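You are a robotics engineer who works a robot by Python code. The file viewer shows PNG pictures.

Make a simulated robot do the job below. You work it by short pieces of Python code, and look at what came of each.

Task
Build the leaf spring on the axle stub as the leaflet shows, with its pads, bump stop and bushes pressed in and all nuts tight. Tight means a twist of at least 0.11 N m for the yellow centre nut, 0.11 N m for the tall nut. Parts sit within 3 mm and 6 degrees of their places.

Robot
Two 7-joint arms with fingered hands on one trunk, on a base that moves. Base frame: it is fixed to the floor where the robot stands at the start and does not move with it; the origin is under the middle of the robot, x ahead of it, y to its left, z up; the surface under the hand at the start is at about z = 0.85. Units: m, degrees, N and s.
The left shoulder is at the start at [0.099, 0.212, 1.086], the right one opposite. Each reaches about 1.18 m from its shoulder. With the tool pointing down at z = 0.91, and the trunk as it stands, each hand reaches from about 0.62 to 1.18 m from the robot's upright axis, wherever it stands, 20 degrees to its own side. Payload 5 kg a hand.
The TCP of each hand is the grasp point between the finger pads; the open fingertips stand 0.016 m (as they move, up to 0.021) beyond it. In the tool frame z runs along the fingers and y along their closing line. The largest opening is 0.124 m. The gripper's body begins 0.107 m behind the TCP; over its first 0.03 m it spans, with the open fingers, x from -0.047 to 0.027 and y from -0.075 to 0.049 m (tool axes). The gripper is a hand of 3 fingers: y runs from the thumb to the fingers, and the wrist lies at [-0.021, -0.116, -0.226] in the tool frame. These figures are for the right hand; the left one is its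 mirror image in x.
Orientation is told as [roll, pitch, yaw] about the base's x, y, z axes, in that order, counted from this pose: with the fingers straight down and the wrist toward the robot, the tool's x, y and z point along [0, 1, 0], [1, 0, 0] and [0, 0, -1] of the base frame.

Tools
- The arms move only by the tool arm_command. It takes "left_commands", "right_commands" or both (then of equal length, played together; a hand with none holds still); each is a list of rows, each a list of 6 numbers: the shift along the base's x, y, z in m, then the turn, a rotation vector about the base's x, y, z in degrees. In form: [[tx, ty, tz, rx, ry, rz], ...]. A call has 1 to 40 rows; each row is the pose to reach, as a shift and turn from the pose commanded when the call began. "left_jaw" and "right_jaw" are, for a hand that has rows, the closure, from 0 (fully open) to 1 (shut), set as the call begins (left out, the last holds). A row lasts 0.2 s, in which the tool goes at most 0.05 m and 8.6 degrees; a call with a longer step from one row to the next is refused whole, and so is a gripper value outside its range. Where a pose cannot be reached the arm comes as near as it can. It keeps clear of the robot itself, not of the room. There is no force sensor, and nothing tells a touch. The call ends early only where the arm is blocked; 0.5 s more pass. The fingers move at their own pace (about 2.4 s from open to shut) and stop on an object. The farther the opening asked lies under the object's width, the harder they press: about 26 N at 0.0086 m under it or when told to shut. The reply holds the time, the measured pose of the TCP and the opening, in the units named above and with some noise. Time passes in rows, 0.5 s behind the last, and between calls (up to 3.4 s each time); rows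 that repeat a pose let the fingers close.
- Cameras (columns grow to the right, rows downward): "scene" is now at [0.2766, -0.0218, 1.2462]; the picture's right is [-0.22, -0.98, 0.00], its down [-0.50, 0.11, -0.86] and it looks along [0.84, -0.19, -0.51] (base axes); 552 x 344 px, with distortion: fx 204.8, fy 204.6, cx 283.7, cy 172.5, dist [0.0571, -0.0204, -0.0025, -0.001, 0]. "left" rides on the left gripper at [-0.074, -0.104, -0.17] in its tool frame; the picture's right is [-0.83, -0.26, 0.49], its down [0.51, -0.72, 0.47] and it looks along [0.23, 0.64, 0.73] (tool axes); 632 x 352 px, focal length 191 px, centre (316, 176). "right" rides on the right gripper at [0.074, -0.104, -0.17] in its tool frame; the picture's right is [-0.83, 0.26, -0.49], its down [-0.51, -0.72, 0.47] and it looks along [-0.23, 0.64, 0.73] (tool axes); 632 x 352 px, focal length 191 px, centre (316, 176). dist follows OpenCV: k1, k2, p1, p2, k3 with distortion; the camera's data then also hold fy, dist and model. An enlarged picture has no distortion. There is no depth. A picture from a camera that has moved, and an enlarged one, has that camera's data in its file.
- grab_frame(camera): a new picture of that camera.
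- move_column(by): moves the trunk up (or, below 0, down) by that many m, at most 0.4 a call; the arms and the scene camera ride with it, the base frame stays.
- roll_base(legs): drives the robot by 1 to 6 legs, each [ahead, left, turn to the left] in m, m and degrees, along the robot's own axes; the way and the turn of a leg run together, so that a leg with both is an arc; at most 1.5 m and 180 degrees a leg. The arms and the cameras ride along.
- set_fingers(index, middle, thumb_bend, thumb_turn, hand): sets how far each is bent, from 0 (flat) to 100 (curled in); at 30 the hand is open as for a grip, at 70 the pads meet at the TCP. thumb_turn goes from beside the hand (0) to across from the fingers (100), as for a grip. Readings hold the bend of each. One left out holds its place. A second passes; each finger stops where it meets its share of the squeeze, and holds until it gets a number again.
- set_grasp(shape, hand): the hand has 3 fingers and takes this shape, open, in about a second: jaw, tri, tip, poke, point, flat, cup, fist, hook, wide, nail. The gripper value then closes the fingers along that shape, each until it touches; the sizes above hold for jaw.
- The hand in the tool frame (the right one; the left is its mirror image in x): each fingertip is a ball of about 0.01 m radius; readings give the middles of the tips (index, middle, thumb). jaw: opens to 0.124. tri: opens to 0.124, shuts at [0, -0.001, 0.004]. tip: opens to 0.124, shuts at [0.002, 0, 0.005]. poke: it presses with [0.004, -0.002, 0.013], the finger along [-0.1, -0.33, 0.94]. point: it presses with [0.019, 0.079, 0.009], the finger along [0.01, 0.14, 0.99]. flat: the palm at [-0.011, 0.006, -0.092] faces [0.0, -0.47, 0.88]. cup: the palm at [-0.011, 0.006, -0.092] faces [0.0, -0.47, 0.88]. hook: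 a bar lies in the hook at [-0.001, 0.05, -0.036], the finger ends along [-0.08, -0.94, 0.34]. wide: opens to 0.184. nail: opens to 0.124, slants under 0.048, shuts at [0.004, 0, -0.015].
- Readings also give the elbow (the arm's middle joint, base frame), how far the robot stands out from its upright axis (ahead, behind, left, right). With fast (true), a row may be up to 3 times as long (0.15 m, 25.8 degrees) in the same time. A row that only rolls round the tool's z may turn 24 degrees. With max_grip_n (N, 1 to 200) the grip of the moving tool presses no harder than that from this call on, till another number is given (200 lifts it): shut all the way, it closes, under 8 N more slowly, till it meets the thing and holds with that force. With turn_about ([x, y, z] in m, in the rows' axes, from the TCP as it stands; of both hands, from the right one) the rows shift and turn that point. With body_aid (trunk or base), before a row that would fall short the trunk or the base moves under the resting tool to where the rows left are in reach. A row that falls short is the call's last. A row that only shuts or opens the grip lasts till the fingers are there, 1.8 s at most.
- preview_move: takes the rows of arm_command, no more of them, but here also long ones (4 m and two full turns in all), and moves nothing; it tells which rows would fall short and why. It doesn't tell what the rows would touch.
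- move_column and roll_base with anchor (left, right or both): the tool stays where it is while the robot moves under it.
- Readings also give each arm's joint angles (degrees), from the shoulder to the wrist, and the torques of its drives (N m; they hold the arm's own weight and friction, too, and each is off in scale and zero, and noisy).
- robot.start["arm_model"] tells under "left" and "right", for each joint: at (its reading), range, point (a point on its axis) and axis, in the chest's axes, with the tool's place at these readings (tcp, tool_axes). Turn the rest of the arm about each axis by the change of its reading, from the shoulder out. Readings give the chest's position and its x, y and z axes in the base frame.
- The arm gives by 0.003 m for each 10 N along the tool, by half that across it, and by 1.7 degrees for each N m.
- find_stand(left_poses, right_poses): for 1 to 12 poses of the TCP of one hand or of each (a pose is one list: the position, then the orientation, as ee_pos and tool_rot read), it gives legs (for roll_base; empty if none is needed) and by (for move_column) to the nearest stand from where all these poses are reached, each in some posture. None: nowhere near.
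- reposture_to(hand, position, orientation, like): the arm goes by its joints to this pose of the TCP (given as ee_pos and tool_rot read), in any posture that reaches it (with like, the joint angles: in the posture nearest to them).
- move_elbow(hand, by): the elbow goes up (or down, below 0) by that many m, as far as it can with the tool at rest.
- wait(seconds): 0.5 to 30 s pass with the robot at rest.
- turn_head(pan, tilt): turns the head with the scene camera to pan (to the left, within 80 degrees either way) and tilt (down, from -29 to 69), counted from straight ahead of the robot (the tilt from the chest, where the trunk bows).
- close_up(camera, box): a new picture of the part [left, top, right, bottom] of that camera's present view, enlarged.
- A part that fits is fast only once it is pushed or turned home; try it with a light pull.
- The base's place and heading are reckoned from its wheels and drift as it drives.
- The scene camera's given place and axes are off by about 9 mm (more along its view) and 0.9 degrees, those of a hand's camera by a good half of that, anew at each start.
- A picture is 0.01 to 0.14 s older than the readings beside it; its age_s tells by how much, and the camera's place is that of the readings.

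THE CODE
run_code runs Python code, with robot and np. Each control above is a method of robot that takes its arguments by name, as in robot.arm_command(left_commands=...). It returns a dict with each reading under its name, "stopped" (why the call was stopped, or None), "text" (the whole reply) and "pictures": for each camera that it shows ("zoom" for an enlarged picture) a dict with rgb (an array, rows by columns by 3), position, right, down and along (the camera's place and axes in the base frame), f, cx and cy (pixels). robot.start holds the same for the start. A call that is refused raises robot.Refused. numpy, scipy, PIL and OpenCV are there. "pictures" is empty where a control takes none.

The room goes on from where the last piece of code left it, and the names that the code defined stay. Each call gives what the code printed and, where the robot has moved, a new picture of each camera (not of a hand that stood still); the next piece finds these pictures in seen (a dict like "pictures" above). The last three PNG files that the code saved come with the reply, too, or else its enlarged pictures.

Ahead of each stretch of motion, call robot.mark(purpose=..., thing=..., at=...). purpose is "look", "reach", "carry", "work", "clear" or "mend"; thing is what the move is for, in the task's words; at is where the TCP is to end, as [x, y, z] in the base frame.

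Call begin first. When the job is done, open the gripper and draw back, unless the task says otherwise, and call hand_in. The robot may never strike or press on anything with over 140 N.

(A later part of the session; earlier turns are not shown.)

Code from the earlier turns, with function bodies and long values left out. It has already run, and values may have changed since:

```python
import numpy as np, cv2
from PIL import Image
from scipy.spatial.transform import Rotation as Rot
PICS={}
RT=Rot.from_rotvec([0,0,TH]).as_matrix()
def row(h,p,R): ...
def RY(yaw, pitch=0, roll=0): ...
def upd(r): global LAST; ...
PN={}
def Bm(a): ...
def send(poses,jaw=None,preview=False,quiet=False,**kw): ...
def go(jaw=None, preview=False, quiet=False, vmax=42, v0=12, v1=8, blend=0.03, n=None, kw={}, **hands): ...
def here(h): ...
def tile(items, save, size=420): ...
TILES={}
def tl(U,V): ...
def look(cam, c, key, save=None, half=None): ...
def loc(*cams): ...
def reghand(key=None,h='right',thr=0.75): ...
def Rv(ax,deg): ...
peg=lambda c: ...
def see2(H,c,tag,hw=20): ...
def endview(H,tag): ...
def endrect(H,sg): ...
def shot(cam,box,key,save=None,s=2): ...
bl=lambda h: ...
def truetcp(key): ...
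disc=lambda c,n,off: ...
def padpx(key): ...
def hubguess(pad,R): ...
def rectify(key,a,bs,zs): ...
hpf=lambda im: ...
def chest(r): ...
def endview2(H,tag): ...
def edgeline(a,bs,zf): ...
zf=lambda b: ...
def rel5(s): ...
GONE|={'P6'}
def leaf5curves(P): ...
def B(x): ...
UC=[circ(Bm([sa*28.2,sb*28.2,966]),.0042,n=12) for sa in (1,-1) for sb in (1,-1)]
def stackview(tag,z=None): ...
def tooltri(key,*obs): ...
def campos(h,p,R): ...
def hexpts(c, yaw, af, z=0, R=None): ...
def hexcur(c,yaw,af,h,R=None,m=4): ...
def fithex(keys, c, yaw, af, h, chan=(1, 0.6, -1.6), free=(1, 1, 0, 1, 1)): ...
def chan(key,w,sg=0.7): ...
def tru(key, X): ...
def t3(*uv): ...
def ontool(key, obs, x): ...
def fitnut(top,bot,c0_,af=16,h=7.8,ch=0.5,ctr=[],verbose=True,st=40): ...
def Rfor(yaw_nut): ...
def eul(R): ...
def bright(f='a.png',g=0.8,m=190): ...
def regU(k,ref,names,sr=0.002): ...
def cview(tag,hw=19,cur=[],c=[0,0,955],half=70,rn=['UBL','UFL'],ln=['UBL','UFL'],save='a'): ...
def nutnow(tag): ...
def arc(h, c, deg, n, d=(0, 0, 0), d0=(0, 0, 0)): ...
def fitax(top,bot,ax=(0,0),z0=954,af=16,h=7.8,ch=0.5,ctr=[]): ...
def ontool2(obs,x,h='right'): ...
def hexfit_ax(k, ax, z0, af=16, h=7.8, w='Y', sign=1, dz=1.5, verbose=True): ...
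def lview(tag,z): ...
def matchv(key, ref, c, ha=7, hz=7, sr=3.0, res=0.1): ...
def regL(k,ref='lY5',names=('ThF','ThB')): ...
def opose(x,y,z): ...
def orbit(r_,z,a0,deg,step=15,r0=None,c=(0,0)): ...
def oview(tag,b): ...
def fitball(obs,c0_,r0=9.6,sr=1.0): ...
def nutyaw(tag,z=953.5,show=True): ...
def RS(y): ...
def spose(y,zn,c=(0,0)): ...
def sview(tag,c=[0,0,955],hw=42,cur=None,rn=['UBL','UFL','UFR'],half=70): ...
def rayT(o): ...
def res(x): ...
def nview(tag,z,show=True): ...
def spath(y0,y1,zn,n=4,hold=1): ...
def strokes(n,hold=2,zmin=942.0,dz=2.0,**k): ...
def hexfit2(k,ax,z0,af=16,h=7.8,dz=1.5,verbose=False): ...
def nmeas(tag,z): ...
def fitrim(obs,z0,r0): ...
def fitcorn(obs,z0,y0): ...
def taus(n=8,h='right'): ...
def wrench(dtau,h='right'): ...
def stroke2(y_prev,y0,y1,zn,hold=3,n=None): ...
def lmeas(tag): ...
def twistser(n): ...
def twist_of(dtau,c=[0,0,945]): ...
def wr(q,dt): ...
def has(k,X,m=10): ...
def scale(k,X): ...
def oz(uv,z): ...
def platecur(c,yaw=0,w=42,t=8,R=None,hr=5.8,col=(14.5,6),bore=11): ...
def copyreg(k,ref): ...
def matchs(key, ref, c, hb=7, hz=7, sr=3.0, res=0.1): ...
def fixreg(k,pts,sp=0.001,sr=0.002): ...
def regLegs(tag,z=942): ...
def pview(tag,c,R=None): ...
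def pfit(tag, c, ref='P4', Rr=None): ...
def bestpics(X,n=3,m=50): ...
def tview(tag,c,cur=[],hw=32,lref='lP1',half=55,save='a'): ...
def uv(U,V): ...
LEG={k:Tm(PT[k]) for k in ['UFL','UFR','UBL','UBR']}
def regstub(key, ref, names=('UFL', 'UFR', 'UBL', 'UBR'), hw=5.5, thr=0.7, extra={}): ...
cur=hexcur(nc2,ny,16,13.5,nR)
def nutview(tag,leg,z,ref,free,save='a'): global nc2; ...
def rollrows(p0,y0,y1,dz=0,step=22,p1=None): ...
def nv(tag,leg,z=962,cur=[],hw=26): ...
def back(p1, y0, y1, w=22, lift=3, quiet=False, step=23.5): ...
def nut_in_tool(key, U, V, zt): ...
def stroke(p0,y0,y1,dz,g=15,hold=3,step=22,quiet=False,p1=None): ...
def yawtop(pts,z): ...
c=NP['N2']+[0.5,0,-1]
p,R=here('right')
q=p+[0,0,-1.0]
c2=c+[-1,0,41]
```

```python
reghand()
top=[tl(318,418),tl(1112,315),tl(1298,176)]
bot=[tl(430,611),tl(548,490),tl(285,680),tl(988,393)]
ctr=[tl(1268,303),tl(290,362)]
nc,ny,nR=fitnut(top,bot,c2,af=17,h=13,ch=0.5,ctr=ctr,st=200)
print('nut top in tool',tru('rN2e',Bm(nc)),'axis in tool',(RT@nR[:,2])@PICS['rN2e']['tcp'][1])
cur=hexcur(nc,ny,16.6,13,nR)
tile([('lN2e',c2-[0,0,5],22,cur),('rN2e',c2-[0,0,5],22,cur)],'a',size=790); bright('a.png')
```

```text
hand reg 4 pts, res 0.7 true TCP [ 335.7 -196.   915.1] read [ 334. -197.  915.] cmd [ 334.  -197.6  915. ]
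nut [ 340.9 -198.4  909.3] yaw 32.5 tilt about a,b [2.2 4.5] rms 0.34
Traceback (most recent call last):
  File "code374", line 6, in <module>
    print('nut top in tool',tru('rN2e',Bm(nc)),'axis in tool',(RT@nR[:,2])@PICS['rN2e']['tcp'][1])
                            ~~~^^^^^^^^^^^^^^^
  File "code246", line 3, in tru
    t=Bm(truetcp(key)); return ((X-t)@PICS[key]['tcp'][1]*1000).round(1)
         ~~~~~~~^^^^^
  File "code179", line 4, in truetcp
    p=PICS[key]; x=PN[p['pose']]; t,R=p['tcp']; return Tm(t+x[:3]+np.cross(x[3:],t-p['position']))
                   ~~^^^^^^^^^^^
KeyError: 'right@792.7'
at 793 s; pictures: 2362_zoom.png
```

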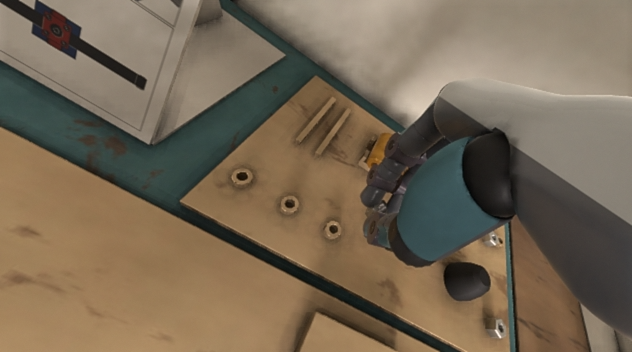

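```python
print([k for k in PN if '79' in k], PICS['rN2e']['pose'])
copyreg_=lambda k,ref: None
pz=[k for k in PICS if k.startswith('wright793')][0]
# same true pose: carry the correction over (readings differ by noise only)
tt=truetcp(pz); t0=PICS['rN2e']['tcp'][0]; x=PN[PICS[pz]['pose']].copy(); x[:3]+=PICS[pz]['tcp'][0]-t0; PN[PICS['rN2e']['pose']]=x
print(truetcp('rN2e'))
nc,ny,nR=fitnut(top,bot,c2,af=17,h=13,ch=0.5,ctr=ctr,st=200)
print('nut top in tool',tru('rN2e',Bm(nc)),'axis in tool',(RT@nR[:,2])@PICS['rN2e']['tcp'][1])
cur=hexcur(nc,ny,16.6,13,nR)
tile([('lN2e',c2-[0,0,5],22,cur),('rN2e',c2-[0,0,5],22,cur)],'a',size=790); bright('a.png')
```

```text
['left_0.6446,-0.0672,1.3222,0.6798,-0.0425,-0.7321', 'scene@679.5', 'right@679.5', 'left@679.5', 'left@779.2', 'scene@779.2', 'right@790.2', 'left@790.2', 'left@792.7', 'right@793.2'] right@792.7
[ 335.6635 -195.9912  915.1296]
nut [ 340.6 -197.3  909.9] yaw 32.8 tilt about a,b [1.6 4.7] rms 0.3
nut top in tool [-1.6  4.9  5.3] axis in tool [-0.0309  0.0801 -0.9963]
at 793 s; pictures: a.png
```

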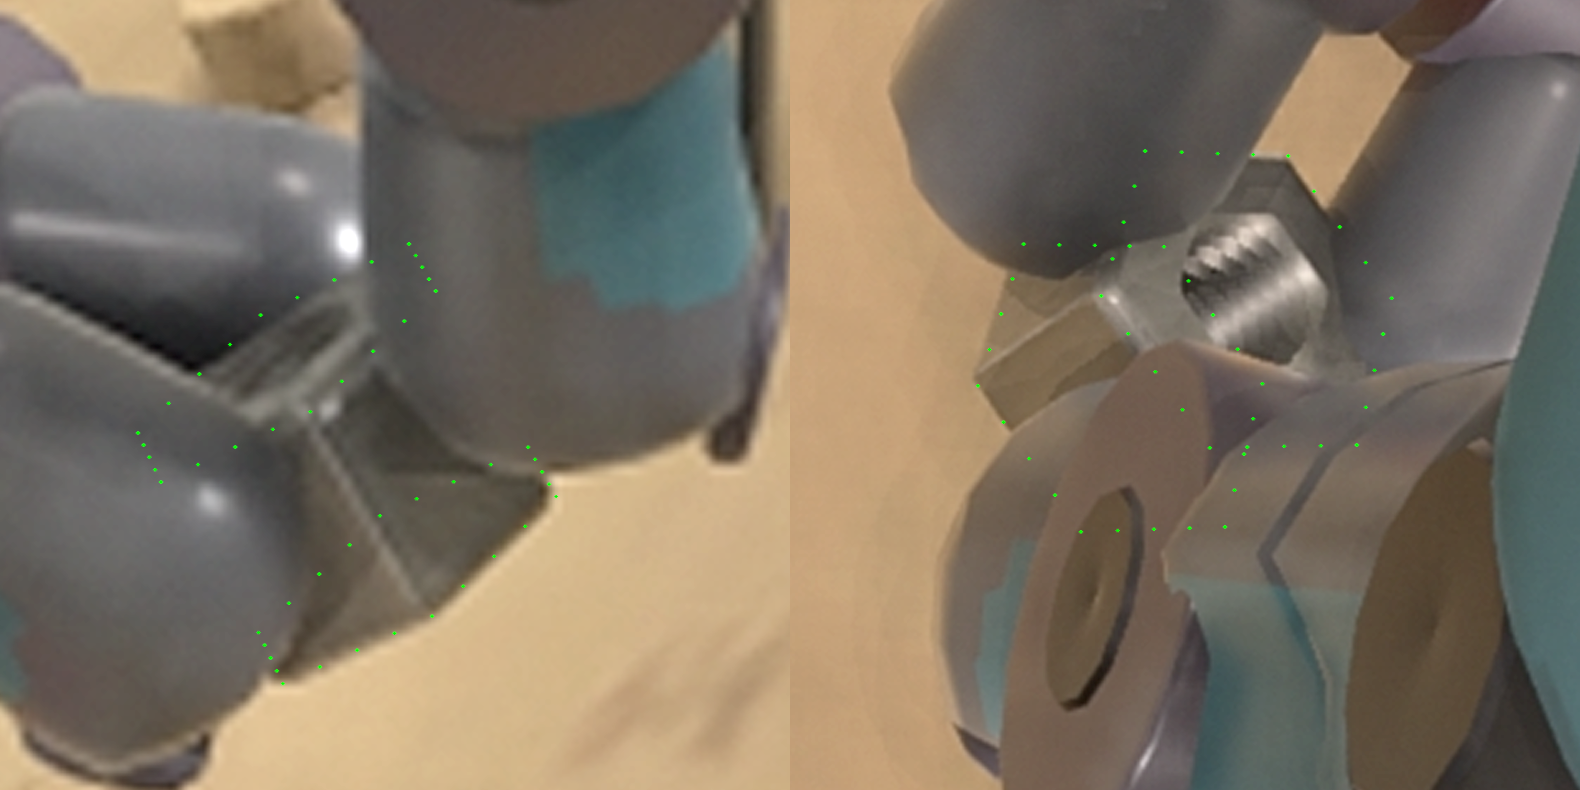

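```python
box=[282,195,350,235]
ims=[]
for i in range(3):
    shot('right',box,'cr%d'%i); ims.append(cv2.resize(PICS['cr%d'%i]['rgb'],(530,312)))
    if i<2: r=upd(robot.wait(seconds=1.0)); print(r['right_fingertips'])
Image.fromarray(np.hstack(ims)).save('a.png'); bright('a.png')
```

```text
[[0.0131, 0.0091, 0.0045], [-0.013, 0.0095, 0.004], [0.0, -0.0141, 0.0027]]
[[0.0131, 0.0091, 0.0045], [-0.013, 0.0095, 0.004], [0.0, -0.0141, 0.0027]]
at 795 s; pictures: scene, a.png
```

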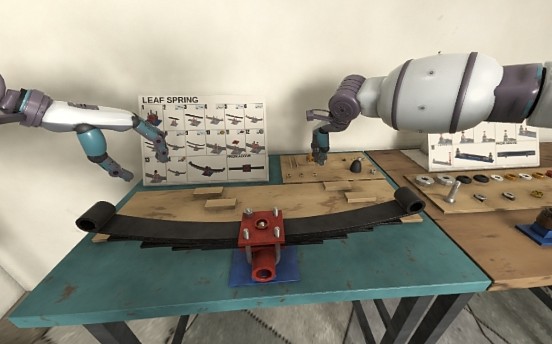

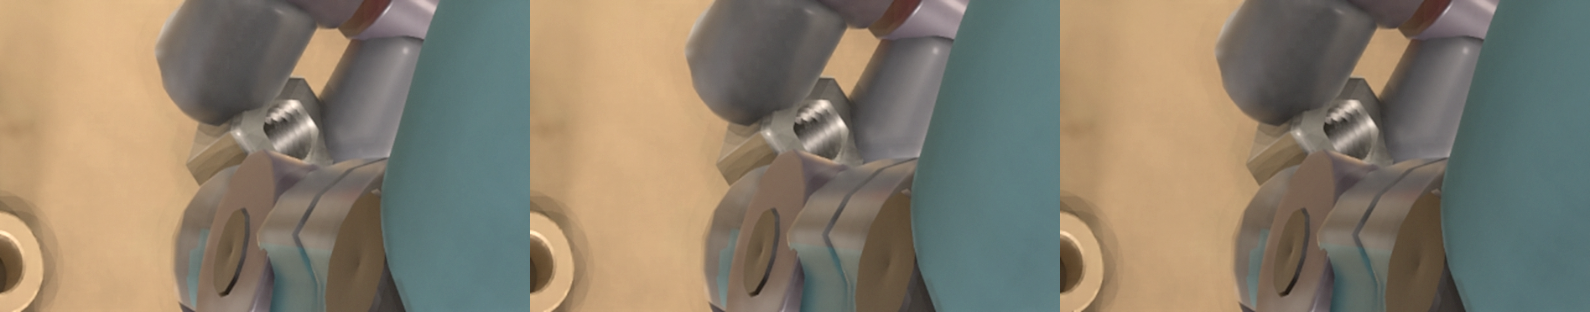

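```python
tgt=np.array([-27.4,-27.2,991.5])
wps=[(np.array([280,-175,965]),RY(40)),(np.array([150,-110,1005]),RY(115)),(np.array([20,-50,1016]),RY(180)),(tgt+[2,-1,14],RY(198)),(tgt,RY(200))]
go(right=wps,preview=True)
r=go(right=wps,vmax=36,v1=5)
look('right',[0,0,955],'rB1w',half=60)
c=np.array([-28,-28.2,975]); look('scene',c,'sB1z',half=20); look('right',c,'rB1z',half=29); look('left',c,'lB1z',half=20); loc('scene')
tile([('rB1w',[0,0,955],62,UC)],'b',size=1000); bright('b.png'); TW=dict(TILES)
copyreg('lB1z','lP8')
tile([(k+'B1z',c,24,UC) for k in 'slr'],'a',size=530); bright('a.png')
```

```text
30 rows: right hand would fall short: row 26, 27, 28, 29, 30 (row 26: joint 1, 7 at its end (1 is at the shoulder); short by 0.006 m and 77.0 degrees; another posture of the arm reaches the last pose; with body_aid the robot looks for a place from which the rows are in reach)
right fingertips at the last pose, as now bent (base frame): [[0.618, -0.024, 0.988], [0.618, 0.002, 0.988], [0.641, -0.012, 0.989]]
clock 802.4 stopped None
right T [-27.6 -24.1 990.8] rpy [   0.2    0.2 -160. ] w 0.005 tri bend [70.0, 70.0, 67.0, 100.0] 
   tips [[0.014, 0.0085, 0.0044], [-0.0124, 0.0099, 0.003], [0.0, -0.0141, 0.0027]] 
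   q [140.6, 23.4, -90.5, 103.5, 137.2, -109.4, -113.8] tau [36.87, 0.8, 15.13, -4.55, 0.99, -0.98, 0.04] elbow [-0.038 -0.391  1.191]
autoreg [('scene', 53)]
at 802 s; pictures: scene, right, b.png, a.png
```

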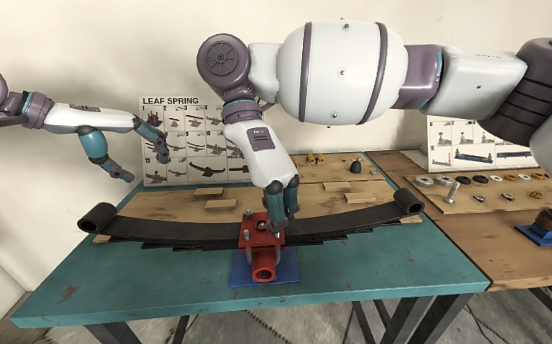

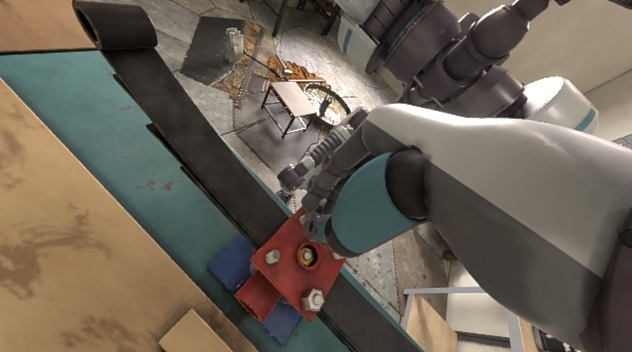

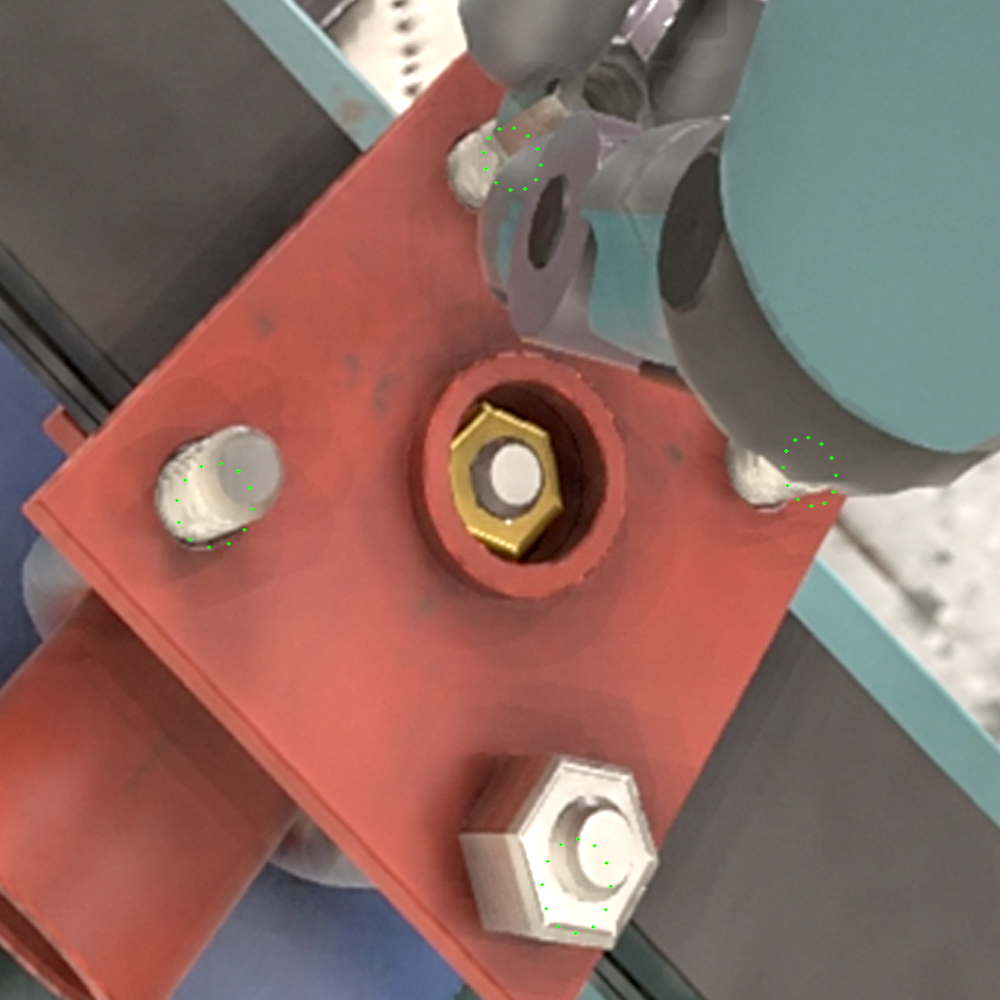

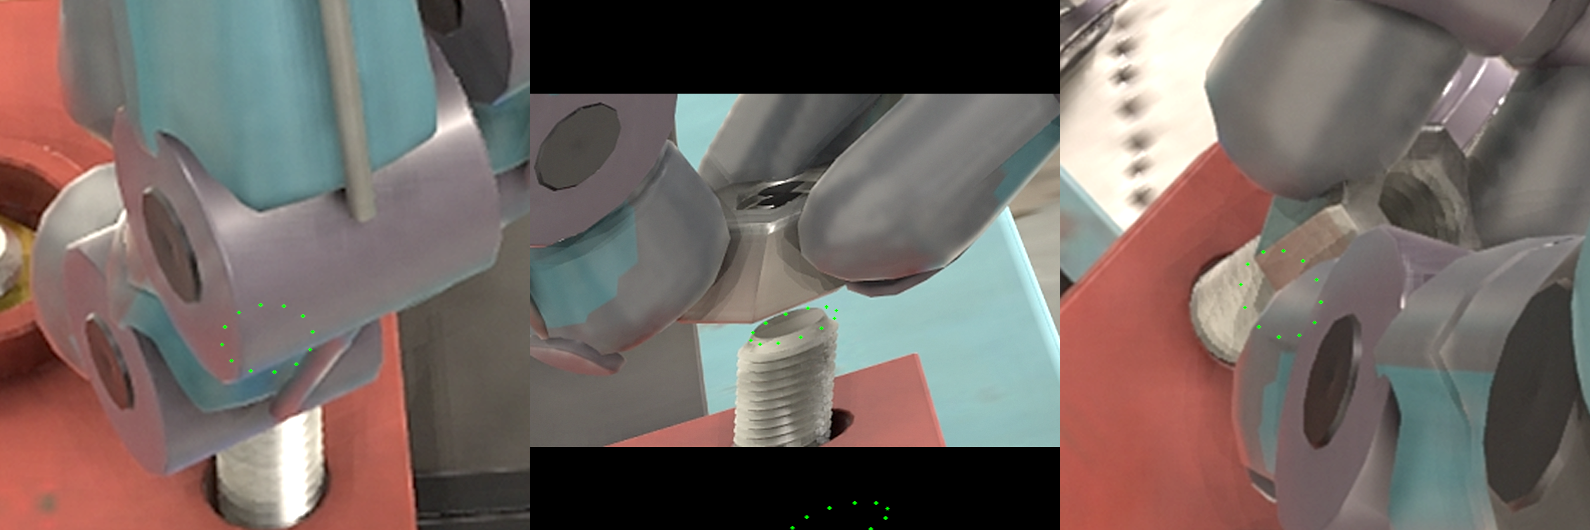

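```python
TILES.update(TW)
fixreg('rB1w',[(LEG['UBR'],uv(250,468)),(LEG['UBL'],uv(605,847)),([0,0,952.1],uv(517,475))],sp=0.003,sr=0.004)
print('true',truetcp('rB1w'),here('right')[0],PN[PICS['rB1w']['pose']])
tile([('lB1z',c,18,UC),('rB1z',c,18,UC)],'a',size=790); bright('a.png')
```

```text
true [-21.4939 -25.9578 988.8538] [-27.4 -27.2 991.5] [ 0.0051 -0.0002 -0.0009 -0.006   0.0013  0.0076]
at 802 s; pictures: a.png
```

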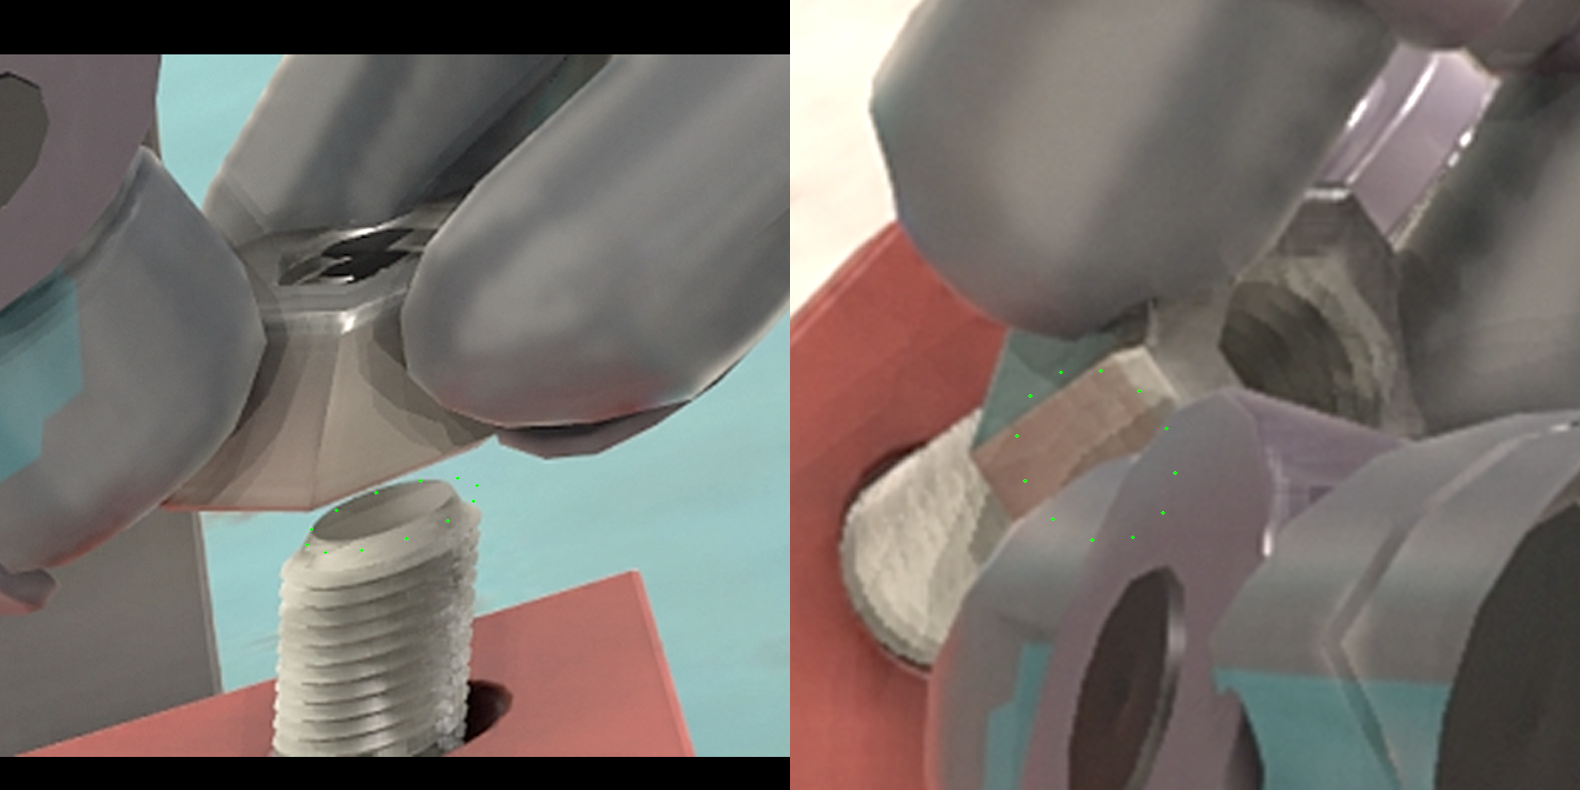

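```python
fixreg('lB1z',[(LEG['UFR'],uv(384,512))])
top=[tl(345,322),tl(1143,350),tl(1345,188),tl(1395,250),tl(283,232)]
bot=[tl(311,509),tl(975,457),tl(160,503)]
ctr=[tl(1305,345),tl(352,257)]
nc,ny,nR=fitnut(top,bot,[-25,-27,983],af=17,h=13,ch=0.5,ctr=ctr,st=200)
nct=tru('rB1w',Bm(nc)); print('nut top in tool',nct,'axis in tool',(RT@nR[:,2])@PICS['rB1w']['tcp'][1]); print('bottom',nc+nR@[0,0,-13])
cur=hexcur(nc,ny,16.6,13,nR)
tile([('lB1z',c,18,UC+cur),('rB1z',c,18,UC+cur)],'a',size=790); bright('a.png')
```

```text
nut [-26.7 -26.8 986.1] yaw 48.2 tilt about a,b [-0.7 -7.2] rms 1.41
nut top in tool [-1.   5.2  2.7] axis in tool [-0.0508  0.1108 -0.9925]
bottom [-25.0986 -26.9551 973.2005]
at 802 s; pictures: a.png
```

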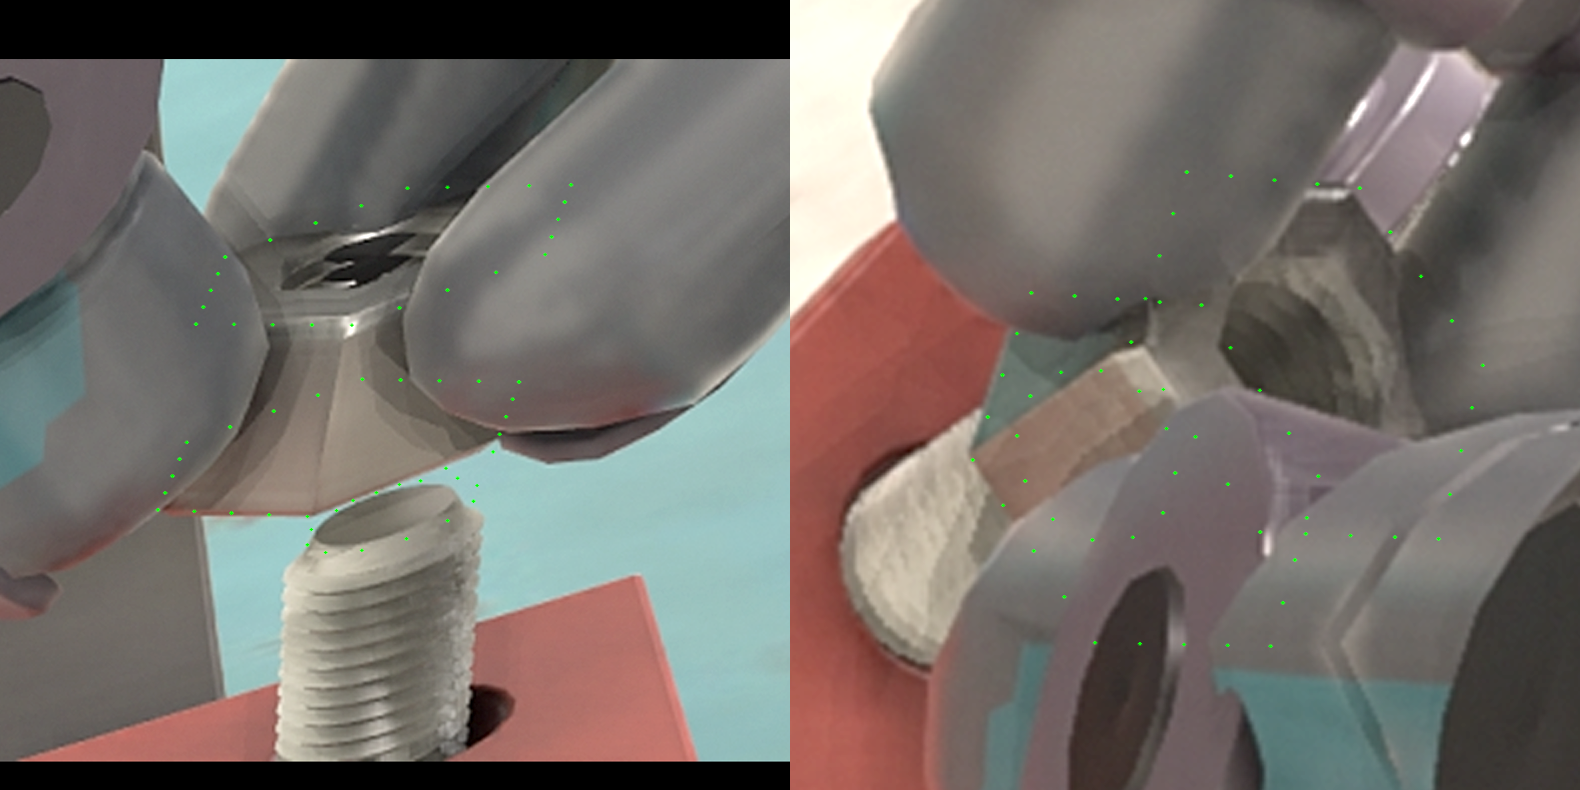

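```python
nc,ny,nR=fitnut(top[:3],bot,[-25,-27,983],af=17,h=13,ch=0.5,ctr=ctr,st=200)
nb=nc+nR@[0,0,-13]; print('bottom',nb)
nct=tru('rB1w',Bm(nc)); nbt=tru('rB1w',Bm(nb)); print(nct,nbt)
# rotation that stands the nut upright (table axes)
ax=nR[:,2]; w=np.cross(ax,[0,0,1]); Q=Rot.from_rotvec(w/np.linalg.norm(w)*np.arcsin(np.linalg.norm(w))*0.85).as_matrix()
p,R=here('right'); Rn=RT@Q@RT.T@R
off=truetcp('rB1w')-p
goal=np.array([-28.0,-28.2,968.3])
q=goal-(Rn@nbt)@RT-off; print(q,off)
Rh=RT@Rot.from_rotvec(Rot.from_matrix(Q).as_rotvec()/2).as_matrix()@RT.T@R
rows=[(Bm((p+q)/2+[0,0,0.5]),Rh),(Bm(q),Rn)]
r=send({'right':rows},preview=True)
if 'every row' in r['text']:
    r=send({'right':rows})
    look('right',[0,0,955],'rB2w',half=60); regstub('rB2w','rB1w',('UBL','UBR'))
    c=np.array([-28,-28.2,972]); look('right',c,'rB2z',half=29); look('left',c,'lB2z',half=20); copyreg('lB2z','lB1z')
    nRt=PICS['rB1w']['tcp'][1].T@RT@nR
    Rr=PICS['rB2w']['tcp'][1]; nc2=truetcp('rB2w')+(Rr@nct)@RT; nR2=RT.T@Rr@nRt; print(nc2,nc2+nR2@[0,0,-13])
    cur=hexcur(nc2,ny,16.6,13,nR2)
    tile([('lB2z',c,18,UC+cur),('rB2z',c,18,UC+cur)],'a',size=790); bright('a.png')
```

```text
nut [-26.4 -26.9 986.4] yaw 50.6 tilt about a,b [-2.1 -6. ] rms 0.44
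bottom [-25.021  -27.3968 973.4405]
[-0.8  4.9  2.5] [ 0.1  3.9 15.4]
[-28.9209 -28.498  986.0006] [ 5.9061  1.2422 -2.6462]
2 rows: every row is in reach
right fingertips at the last pose, as now bent (base frame): [[0.616, -0.024, 0.982], [0.616, 0.001, 0.984], [0.639, -0.013, 0.983]]
clock 803.3 stopped None
right T [-30.  -26.6 986.6] rpy [  -3.4   -3.9 -159.9] w 0.005 tri bend [70.0, 70.0, 67.0, 100.0] 
   tips [[0.014, 0.0085, 0.0044], [-0.0124, 0.0099, 0.003], [0.0, -0.0141, 0.0027]] 
   q [138.4, 24.0, -89.7, 102.0, 139.9, -110.3, -115.4] tau [37.69, 0.3, 15.09, -3.8, 0.88, -0.69, 0.16] elbow [-0.038 -0.397  1.173]
regstub 3 res [0.0, 0.1, 0.2] true TCP [-24.6 -28.4 985.2] cmd [-28.9 -28.5 986. ]
[-29.6865 -29.1997 983.1172] [-29.4806 -29.2373 970.1189]
at 803 s; pictures: scene, right, a.png
```

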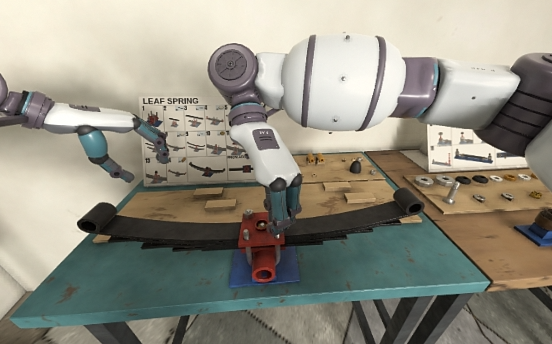

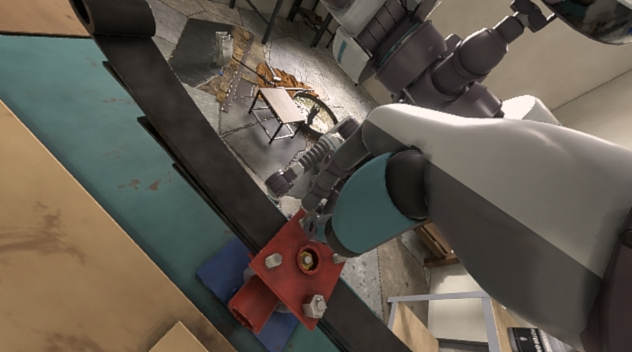

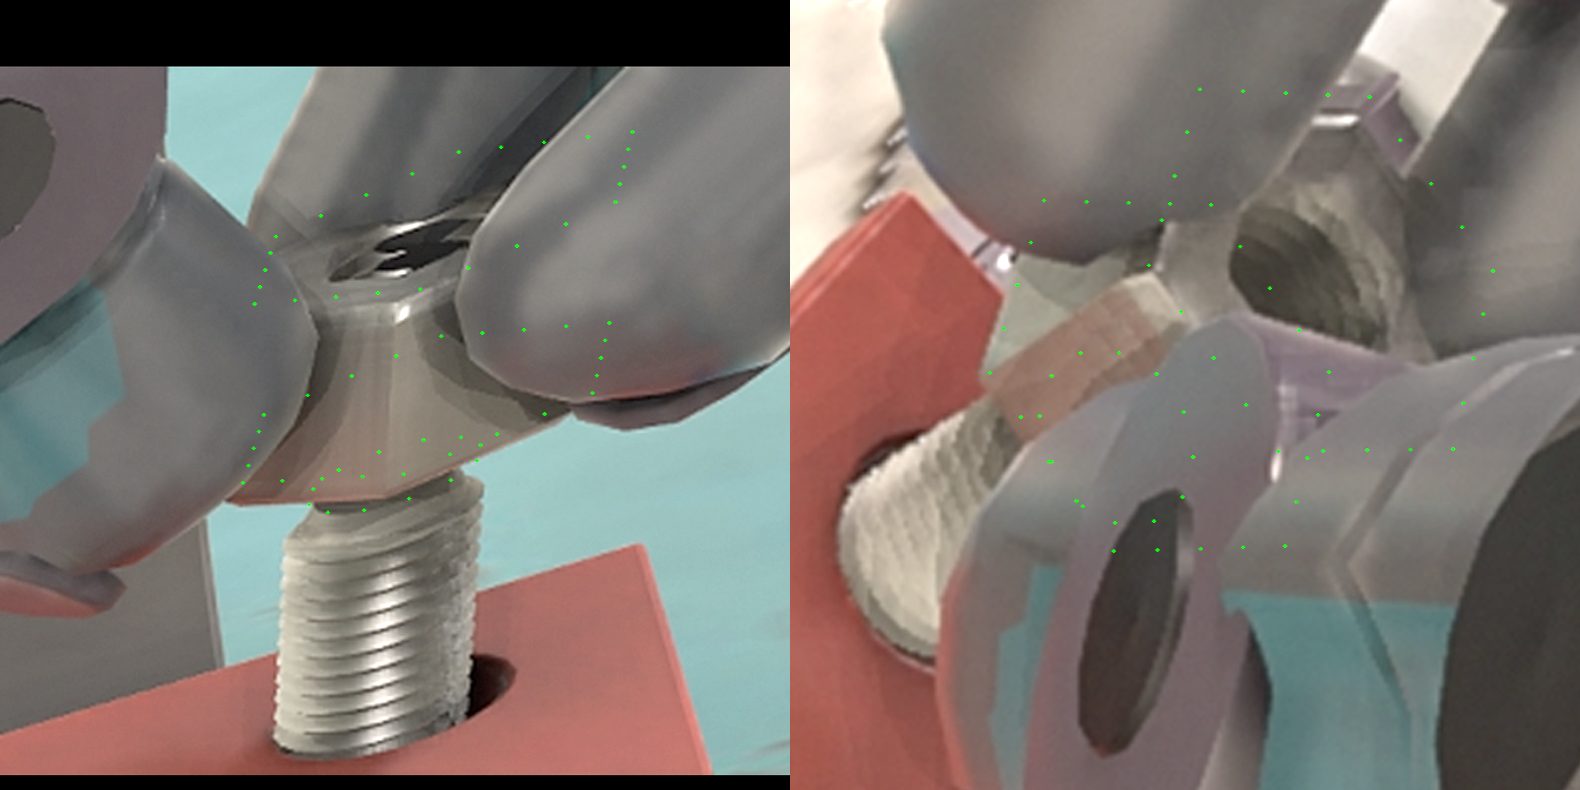

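```python
fixreg('lB2z',[(LEG['UFR'],uv(386,484))])
nc,ny,nR=fitnut([tl(402,312),tl(1160,275),tl(1360,113)],[tl(385,498),tl(226,502),tl(981,380)],[-28,-28,982],af=17,h=13,ch=0.5,ctr=[tl(1315,274),tl(408,252)],st=200)
nb=nc+nR@[0,0,-13]; print('bottom',nb)
```

```text
nut [-29.2 -28.9 982.6] yaw 50.1 tilt about a,b [-1.6 -1.9] rms 0.49
bottom [-28.8039 -29.2548 969.5845]
at 803 s; pictures: none, as the robot has not moved
```

```python
p,R=here('right')
r=send({'right':[(Bm(p+[0.6,0.7,-1.5]),R),(Bm(p+[0.7,0.8,-4]),R),(Bm(p+[0.7,0.8,-8]),R)]})
look('right',[0,0,955],'rB3w',half=60); regstub('rB3w','rB2w',('UBL','UBR'))
c=np.array([-28,-28.2,966]); look('right',c,'rB3z',half=29); look('left',c,'lB3z',half=20); copyreg('lB3z','lB2z')
cur=hexcur([-28,-28.2,974.6],ny,16.6,13)
tile([('lB3z',c,18,cur),('rB3z',c,18,cur)],'a',size=790); bright('a.png')
```

```text
clock 804.3 stopped None
right T [-28.5 -24.8 979. ] rpy [  -3.4   -3.9 -159.9] w 0.005 tri bend [70.0, 70.0, 67.0, 100.0] 
   tips [[0.014, 0.0085, 0.0044], [-0.0124, 0.0099, 0.003], [0.0, -0.0141, 0.0027]] 
   q [138.2, 23.9, -90.3, 101.9, 139.4, -109.9, -115.9] tau [37.34, 0.34, 15.07, -3.12, 0.79, -1.01, 0.07] elbow [-0.037 -0.394  1.175]
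regstub 3 res [0.1, 0.1, 0.2] true TCP [-22.6 -27.6 978.6] cmd [-28.2 -27.7 978. ]
at 804 s; pictures: scene, right, a.png
```

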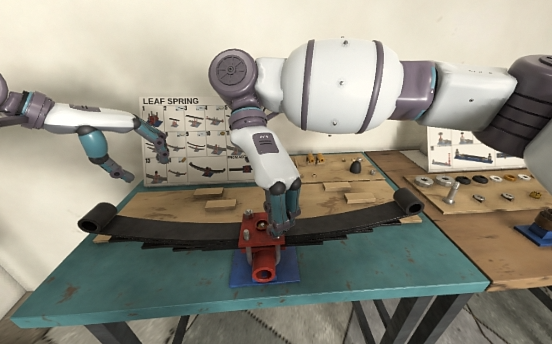

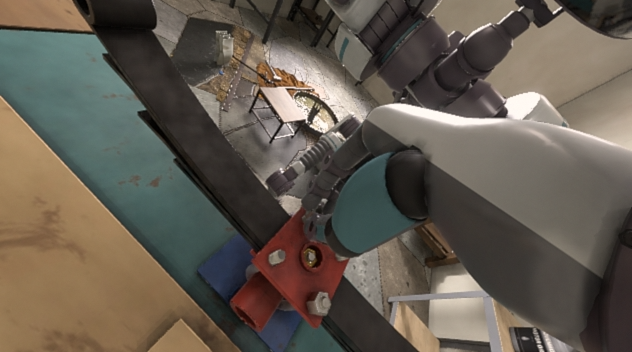

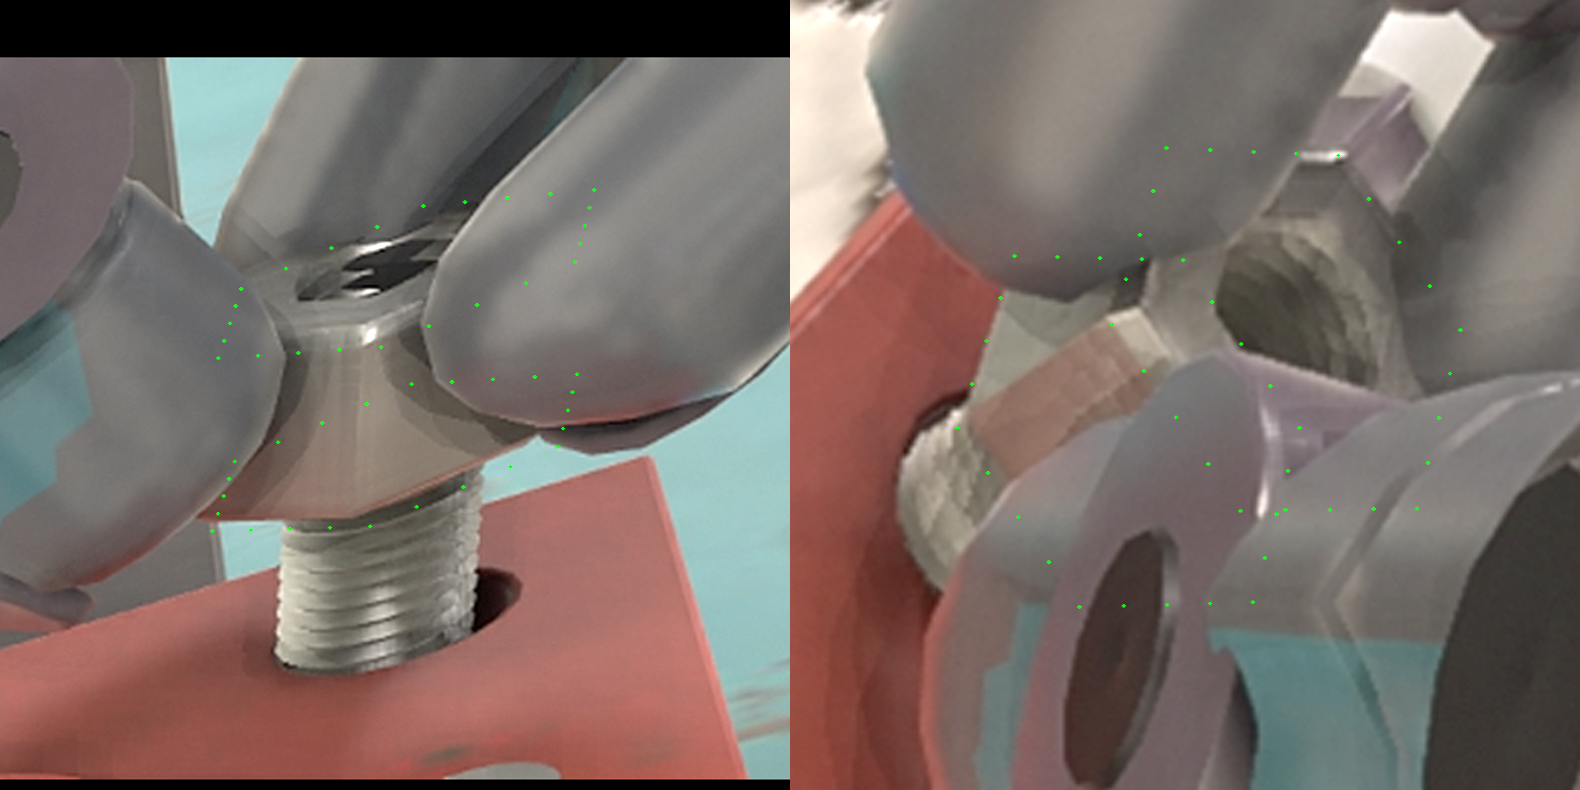

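```python
p,R=here('right')
r=send({'right':[(Bm(p+[-0.3,0,-3]),R),(Bm(p+[-0.5,0,-6]),R),(Bm(p+[-0.5,0,-8.6]),R)]})
look('right',[0,0,955],'rB4w',half=60); regstub('rB4w','rB3w',('UBL','UBR'))
c=np.array([-28,-28.2,961]); look('right',c,'rB4z',half=29); look('left',c,'lB4z',half=20); copyreg('lB4z','lB2z')
cur=hexcur([-28,-28.2,968],ny,16.6,13)
tile([('lB4z',c,18,cur),('rB4z',c,18,cur)],'a',size=790); bright('a.png')
def firststroke(axc,y0,y1,zend,n=None,keep=0.3):
    # turn about the leg (cmd frame point axc), keeping the grip at first, then easing to a level, centred hand
    p,R=here('right'); n=n or int(np.ceil(abs(y1-y0)/20)); ax=np.array([axc[0],axc[1],0.]); rows=[]
    Tl=Rot.from_matrix(R@RY(y0).T).as_rotvec()
    for i in range(1,n+1):
        t=i/n; s=1-np.clip((t-keep)/(1-keep)*1.3,0,1); Q=Rv([0,0,1],(y1-y0)*t); Qb=RT@Q@RT.T
        d=(p-ax)*[1,1,0]; q=ax+Q@d*s+[0,0,p[2]+(zend-p[2])*t]
        rows.append((Bm(q),Qb@Rot.from_rotvec(Tl*s).as_matrix()@RY(y0)))
    return rows
rows=firststroke((-32.5,-28.3),200,-70,968.6)
send({'right':rows},preview=True)
```

```text
clock 805.4 stopped None
right T [-30.4 -26.1 971.5] rpy [  -3.5   -4.  -159.9] w 0.005 tri bend [70.0, 70.0, 67.0, 100.0] 
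   tips [[0.0122, 0.0085, 0.0045], [-0.0124, 0.0099, 0.003], [0.0, -0.0141, 0.0027]] 
   q [137.4, 24.0, -90.3, 102.3, 138.6, -109.5, -115.9] tau [37.08, 0.29, 13.44, -3.56, 0.35, -1.34, 0.26] elbow [-0.037 -0.397  1.164]
regstub 3 res [0.2, 0.3, 0.2] true TCP [-24.4 -27.9 971.7] cmd [-28.7 -27.7 969.4]
14 rows: right hand would fall short: row 10, 11, 12, 13, 14 (row 10: joint 6, 7 at its end (1 is at the shoulder); short by 0.002 m and 104.0 degrees; another posture of the arm reaches the last pose; with body_aid the robot looks for a place from which the rows are in reach)
right fingertips at the last pose, as now bent (base frame): [[0.634, -0.02, 0.964], [0.61, -0.02, 0.965], [0.623, 0.003, 0.966]]
at 805 s; pictures: scene, right, a.png
```

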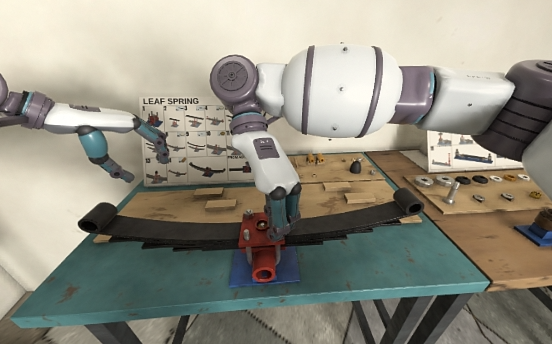

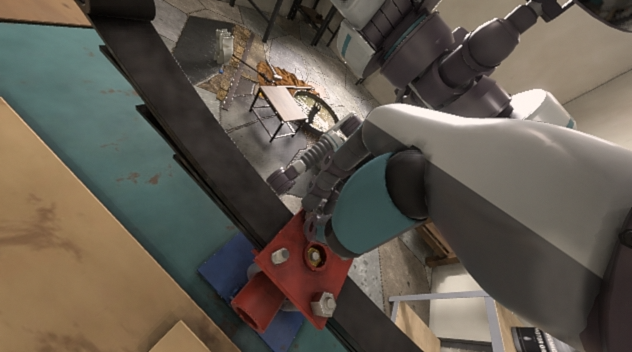

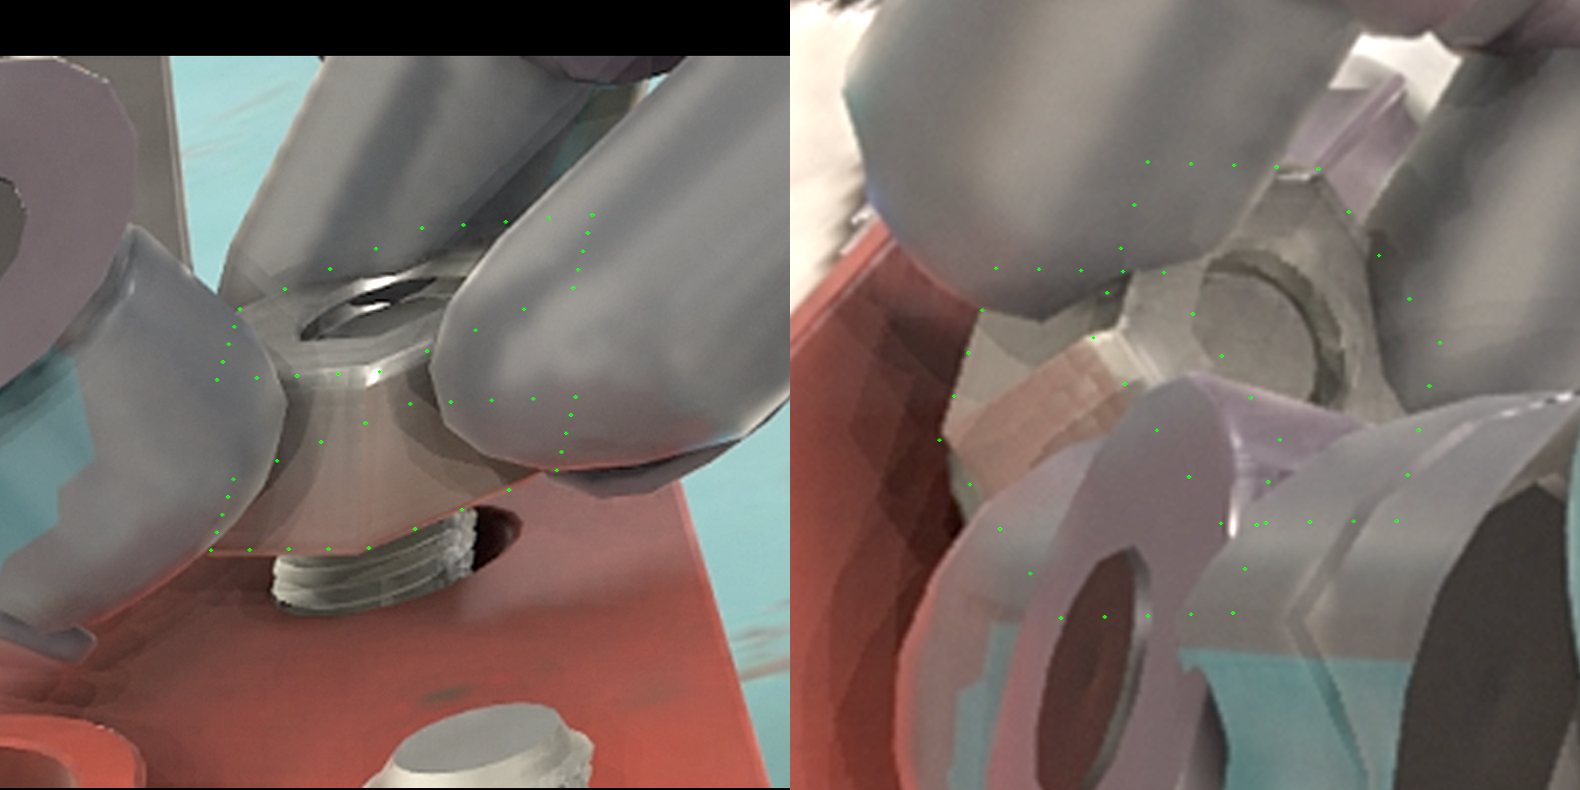

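```python
def pvu(rows,h='right'):
    L_=[np.array(row(h,*q),float) for q in rows]; prev=np.zeros(3)
    for x in L_:
        v=x[3:]; n_=np.linalg.norm(v)
        if n_>1:
            alt=v*(n_-360)/n_
            if np.linalg.norm(alt-prev)<np.linalg.norm(v-prev): x[3:]=alt
        prev=x[3:].copy()
    r=robot.preview_move(**{h+'_commands':[[float(v) for v in x] for x in L_]}); print(len(rows),r['text'].split('\n')[0]); return 'every row' in r['text']
pvu(rows)
```

```text
14 every row is in reach
at 805 s; pictures: scene
```

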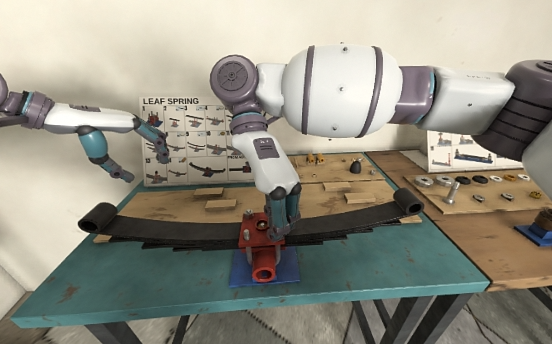

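```python
robot.mark(purpose='work',thing='tall nut',at=list(Bm([-28,-28.2,968])))
r=send({'right':rows},{'right':1.0},fast=True,max_grip_n=15)
nv('B5',LEG['UFR'],z=960,cur=hexcur([-28,-28.2,966.9],50-270,16.6,13))
```

```text
clock 809.0 stopped None
right T [-32.4 -25.3 970.1] rpy [  0.1   0.1 -70. ] w 0.0036 tri bend [70.0, 70.0, 68.0, 100.0] 
   tips [[0.0126, 0.0077, 0.0052], [-0.0129, 0.0079, 0.0045], [0.0, -0.0141, 0.0027]] 
   q [158.1, 18.3, -103.4, 122.9, 106.0, -108.3, 166.5] tau [29.39, 3.37, 9.64, -7.64, -0.97, -2.7, 0.29] elbow [-0.08  -0.349  1.314]
autoreg [('scene', 20)]
at 809 s; pictures: scene, right, a.png
```

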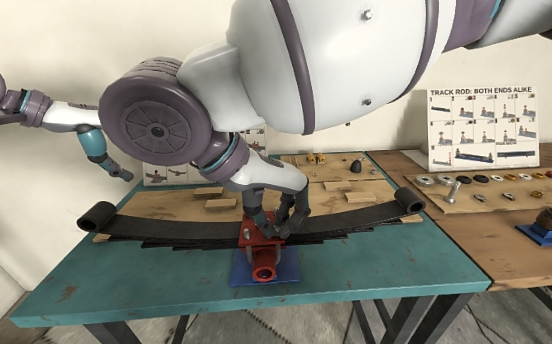

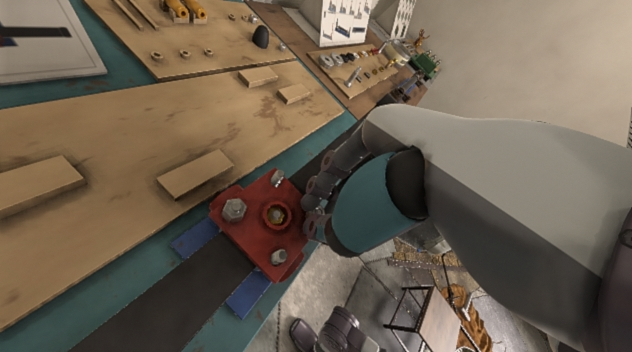

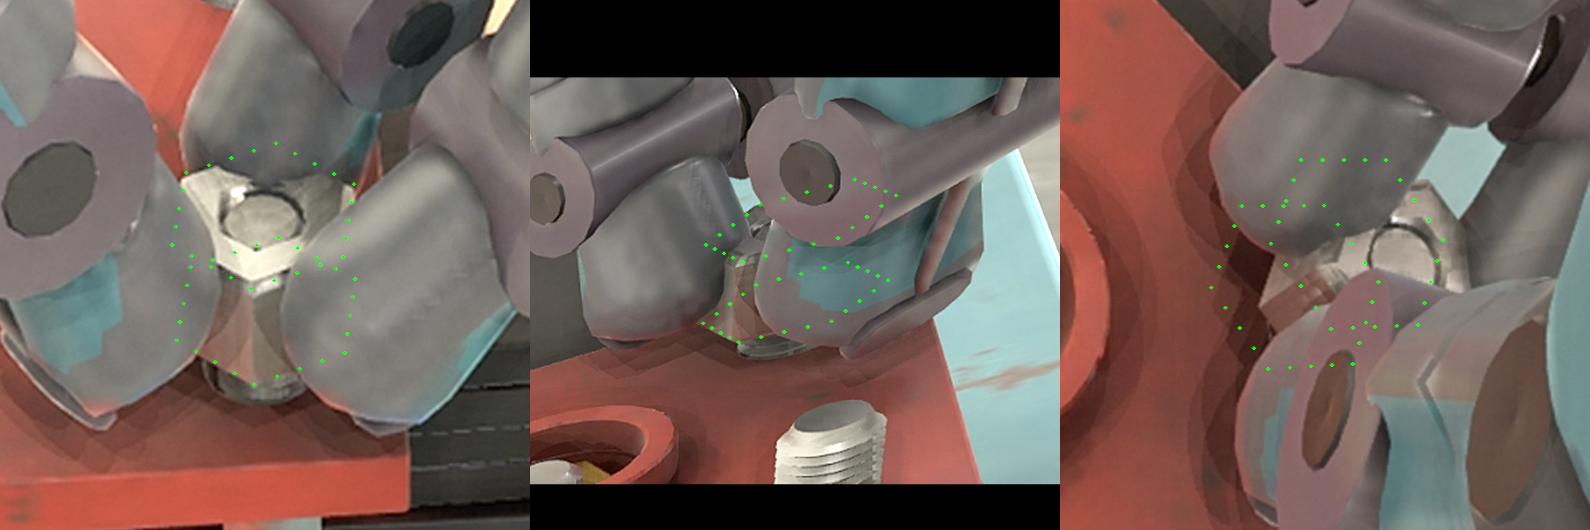

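```python
pc=np.array([-32.8,-28.5,968.3])
pvu(rollrows(pc,-70,230))
back(pc,-70,230)
nv('B6',LEG['UFR'],z=960,cur=hexcur([-28,-28.2,966.9],50-270,16.6,13),hw=34)
```

```text
14 every row is in reach
clock 814.7 stopped None
right T [-34.6 -27.2 969.2] rpy [   0.2    0.2 -130. ] w 0.0236 tri bend [63.0, 62.0, 62.0, 100.0] 
   tips [[0.0124, 0.0201, 0.0049], [-0.0124, 0.0203, 0.0052], [0.0005, -0.0208, 0.0028]] 
   q [147.4, 19.3, -98.3, 108.3, 130.5, -112.8, -140.9] tau [34.91, 1.58, 14.31, -4.62, 0.5, -1.02, 0.13] elbow [-0.043 -0.36   1.237]
autoreg [('scene', 41)]
at 815 s; pictures: scene, right, a.png
```

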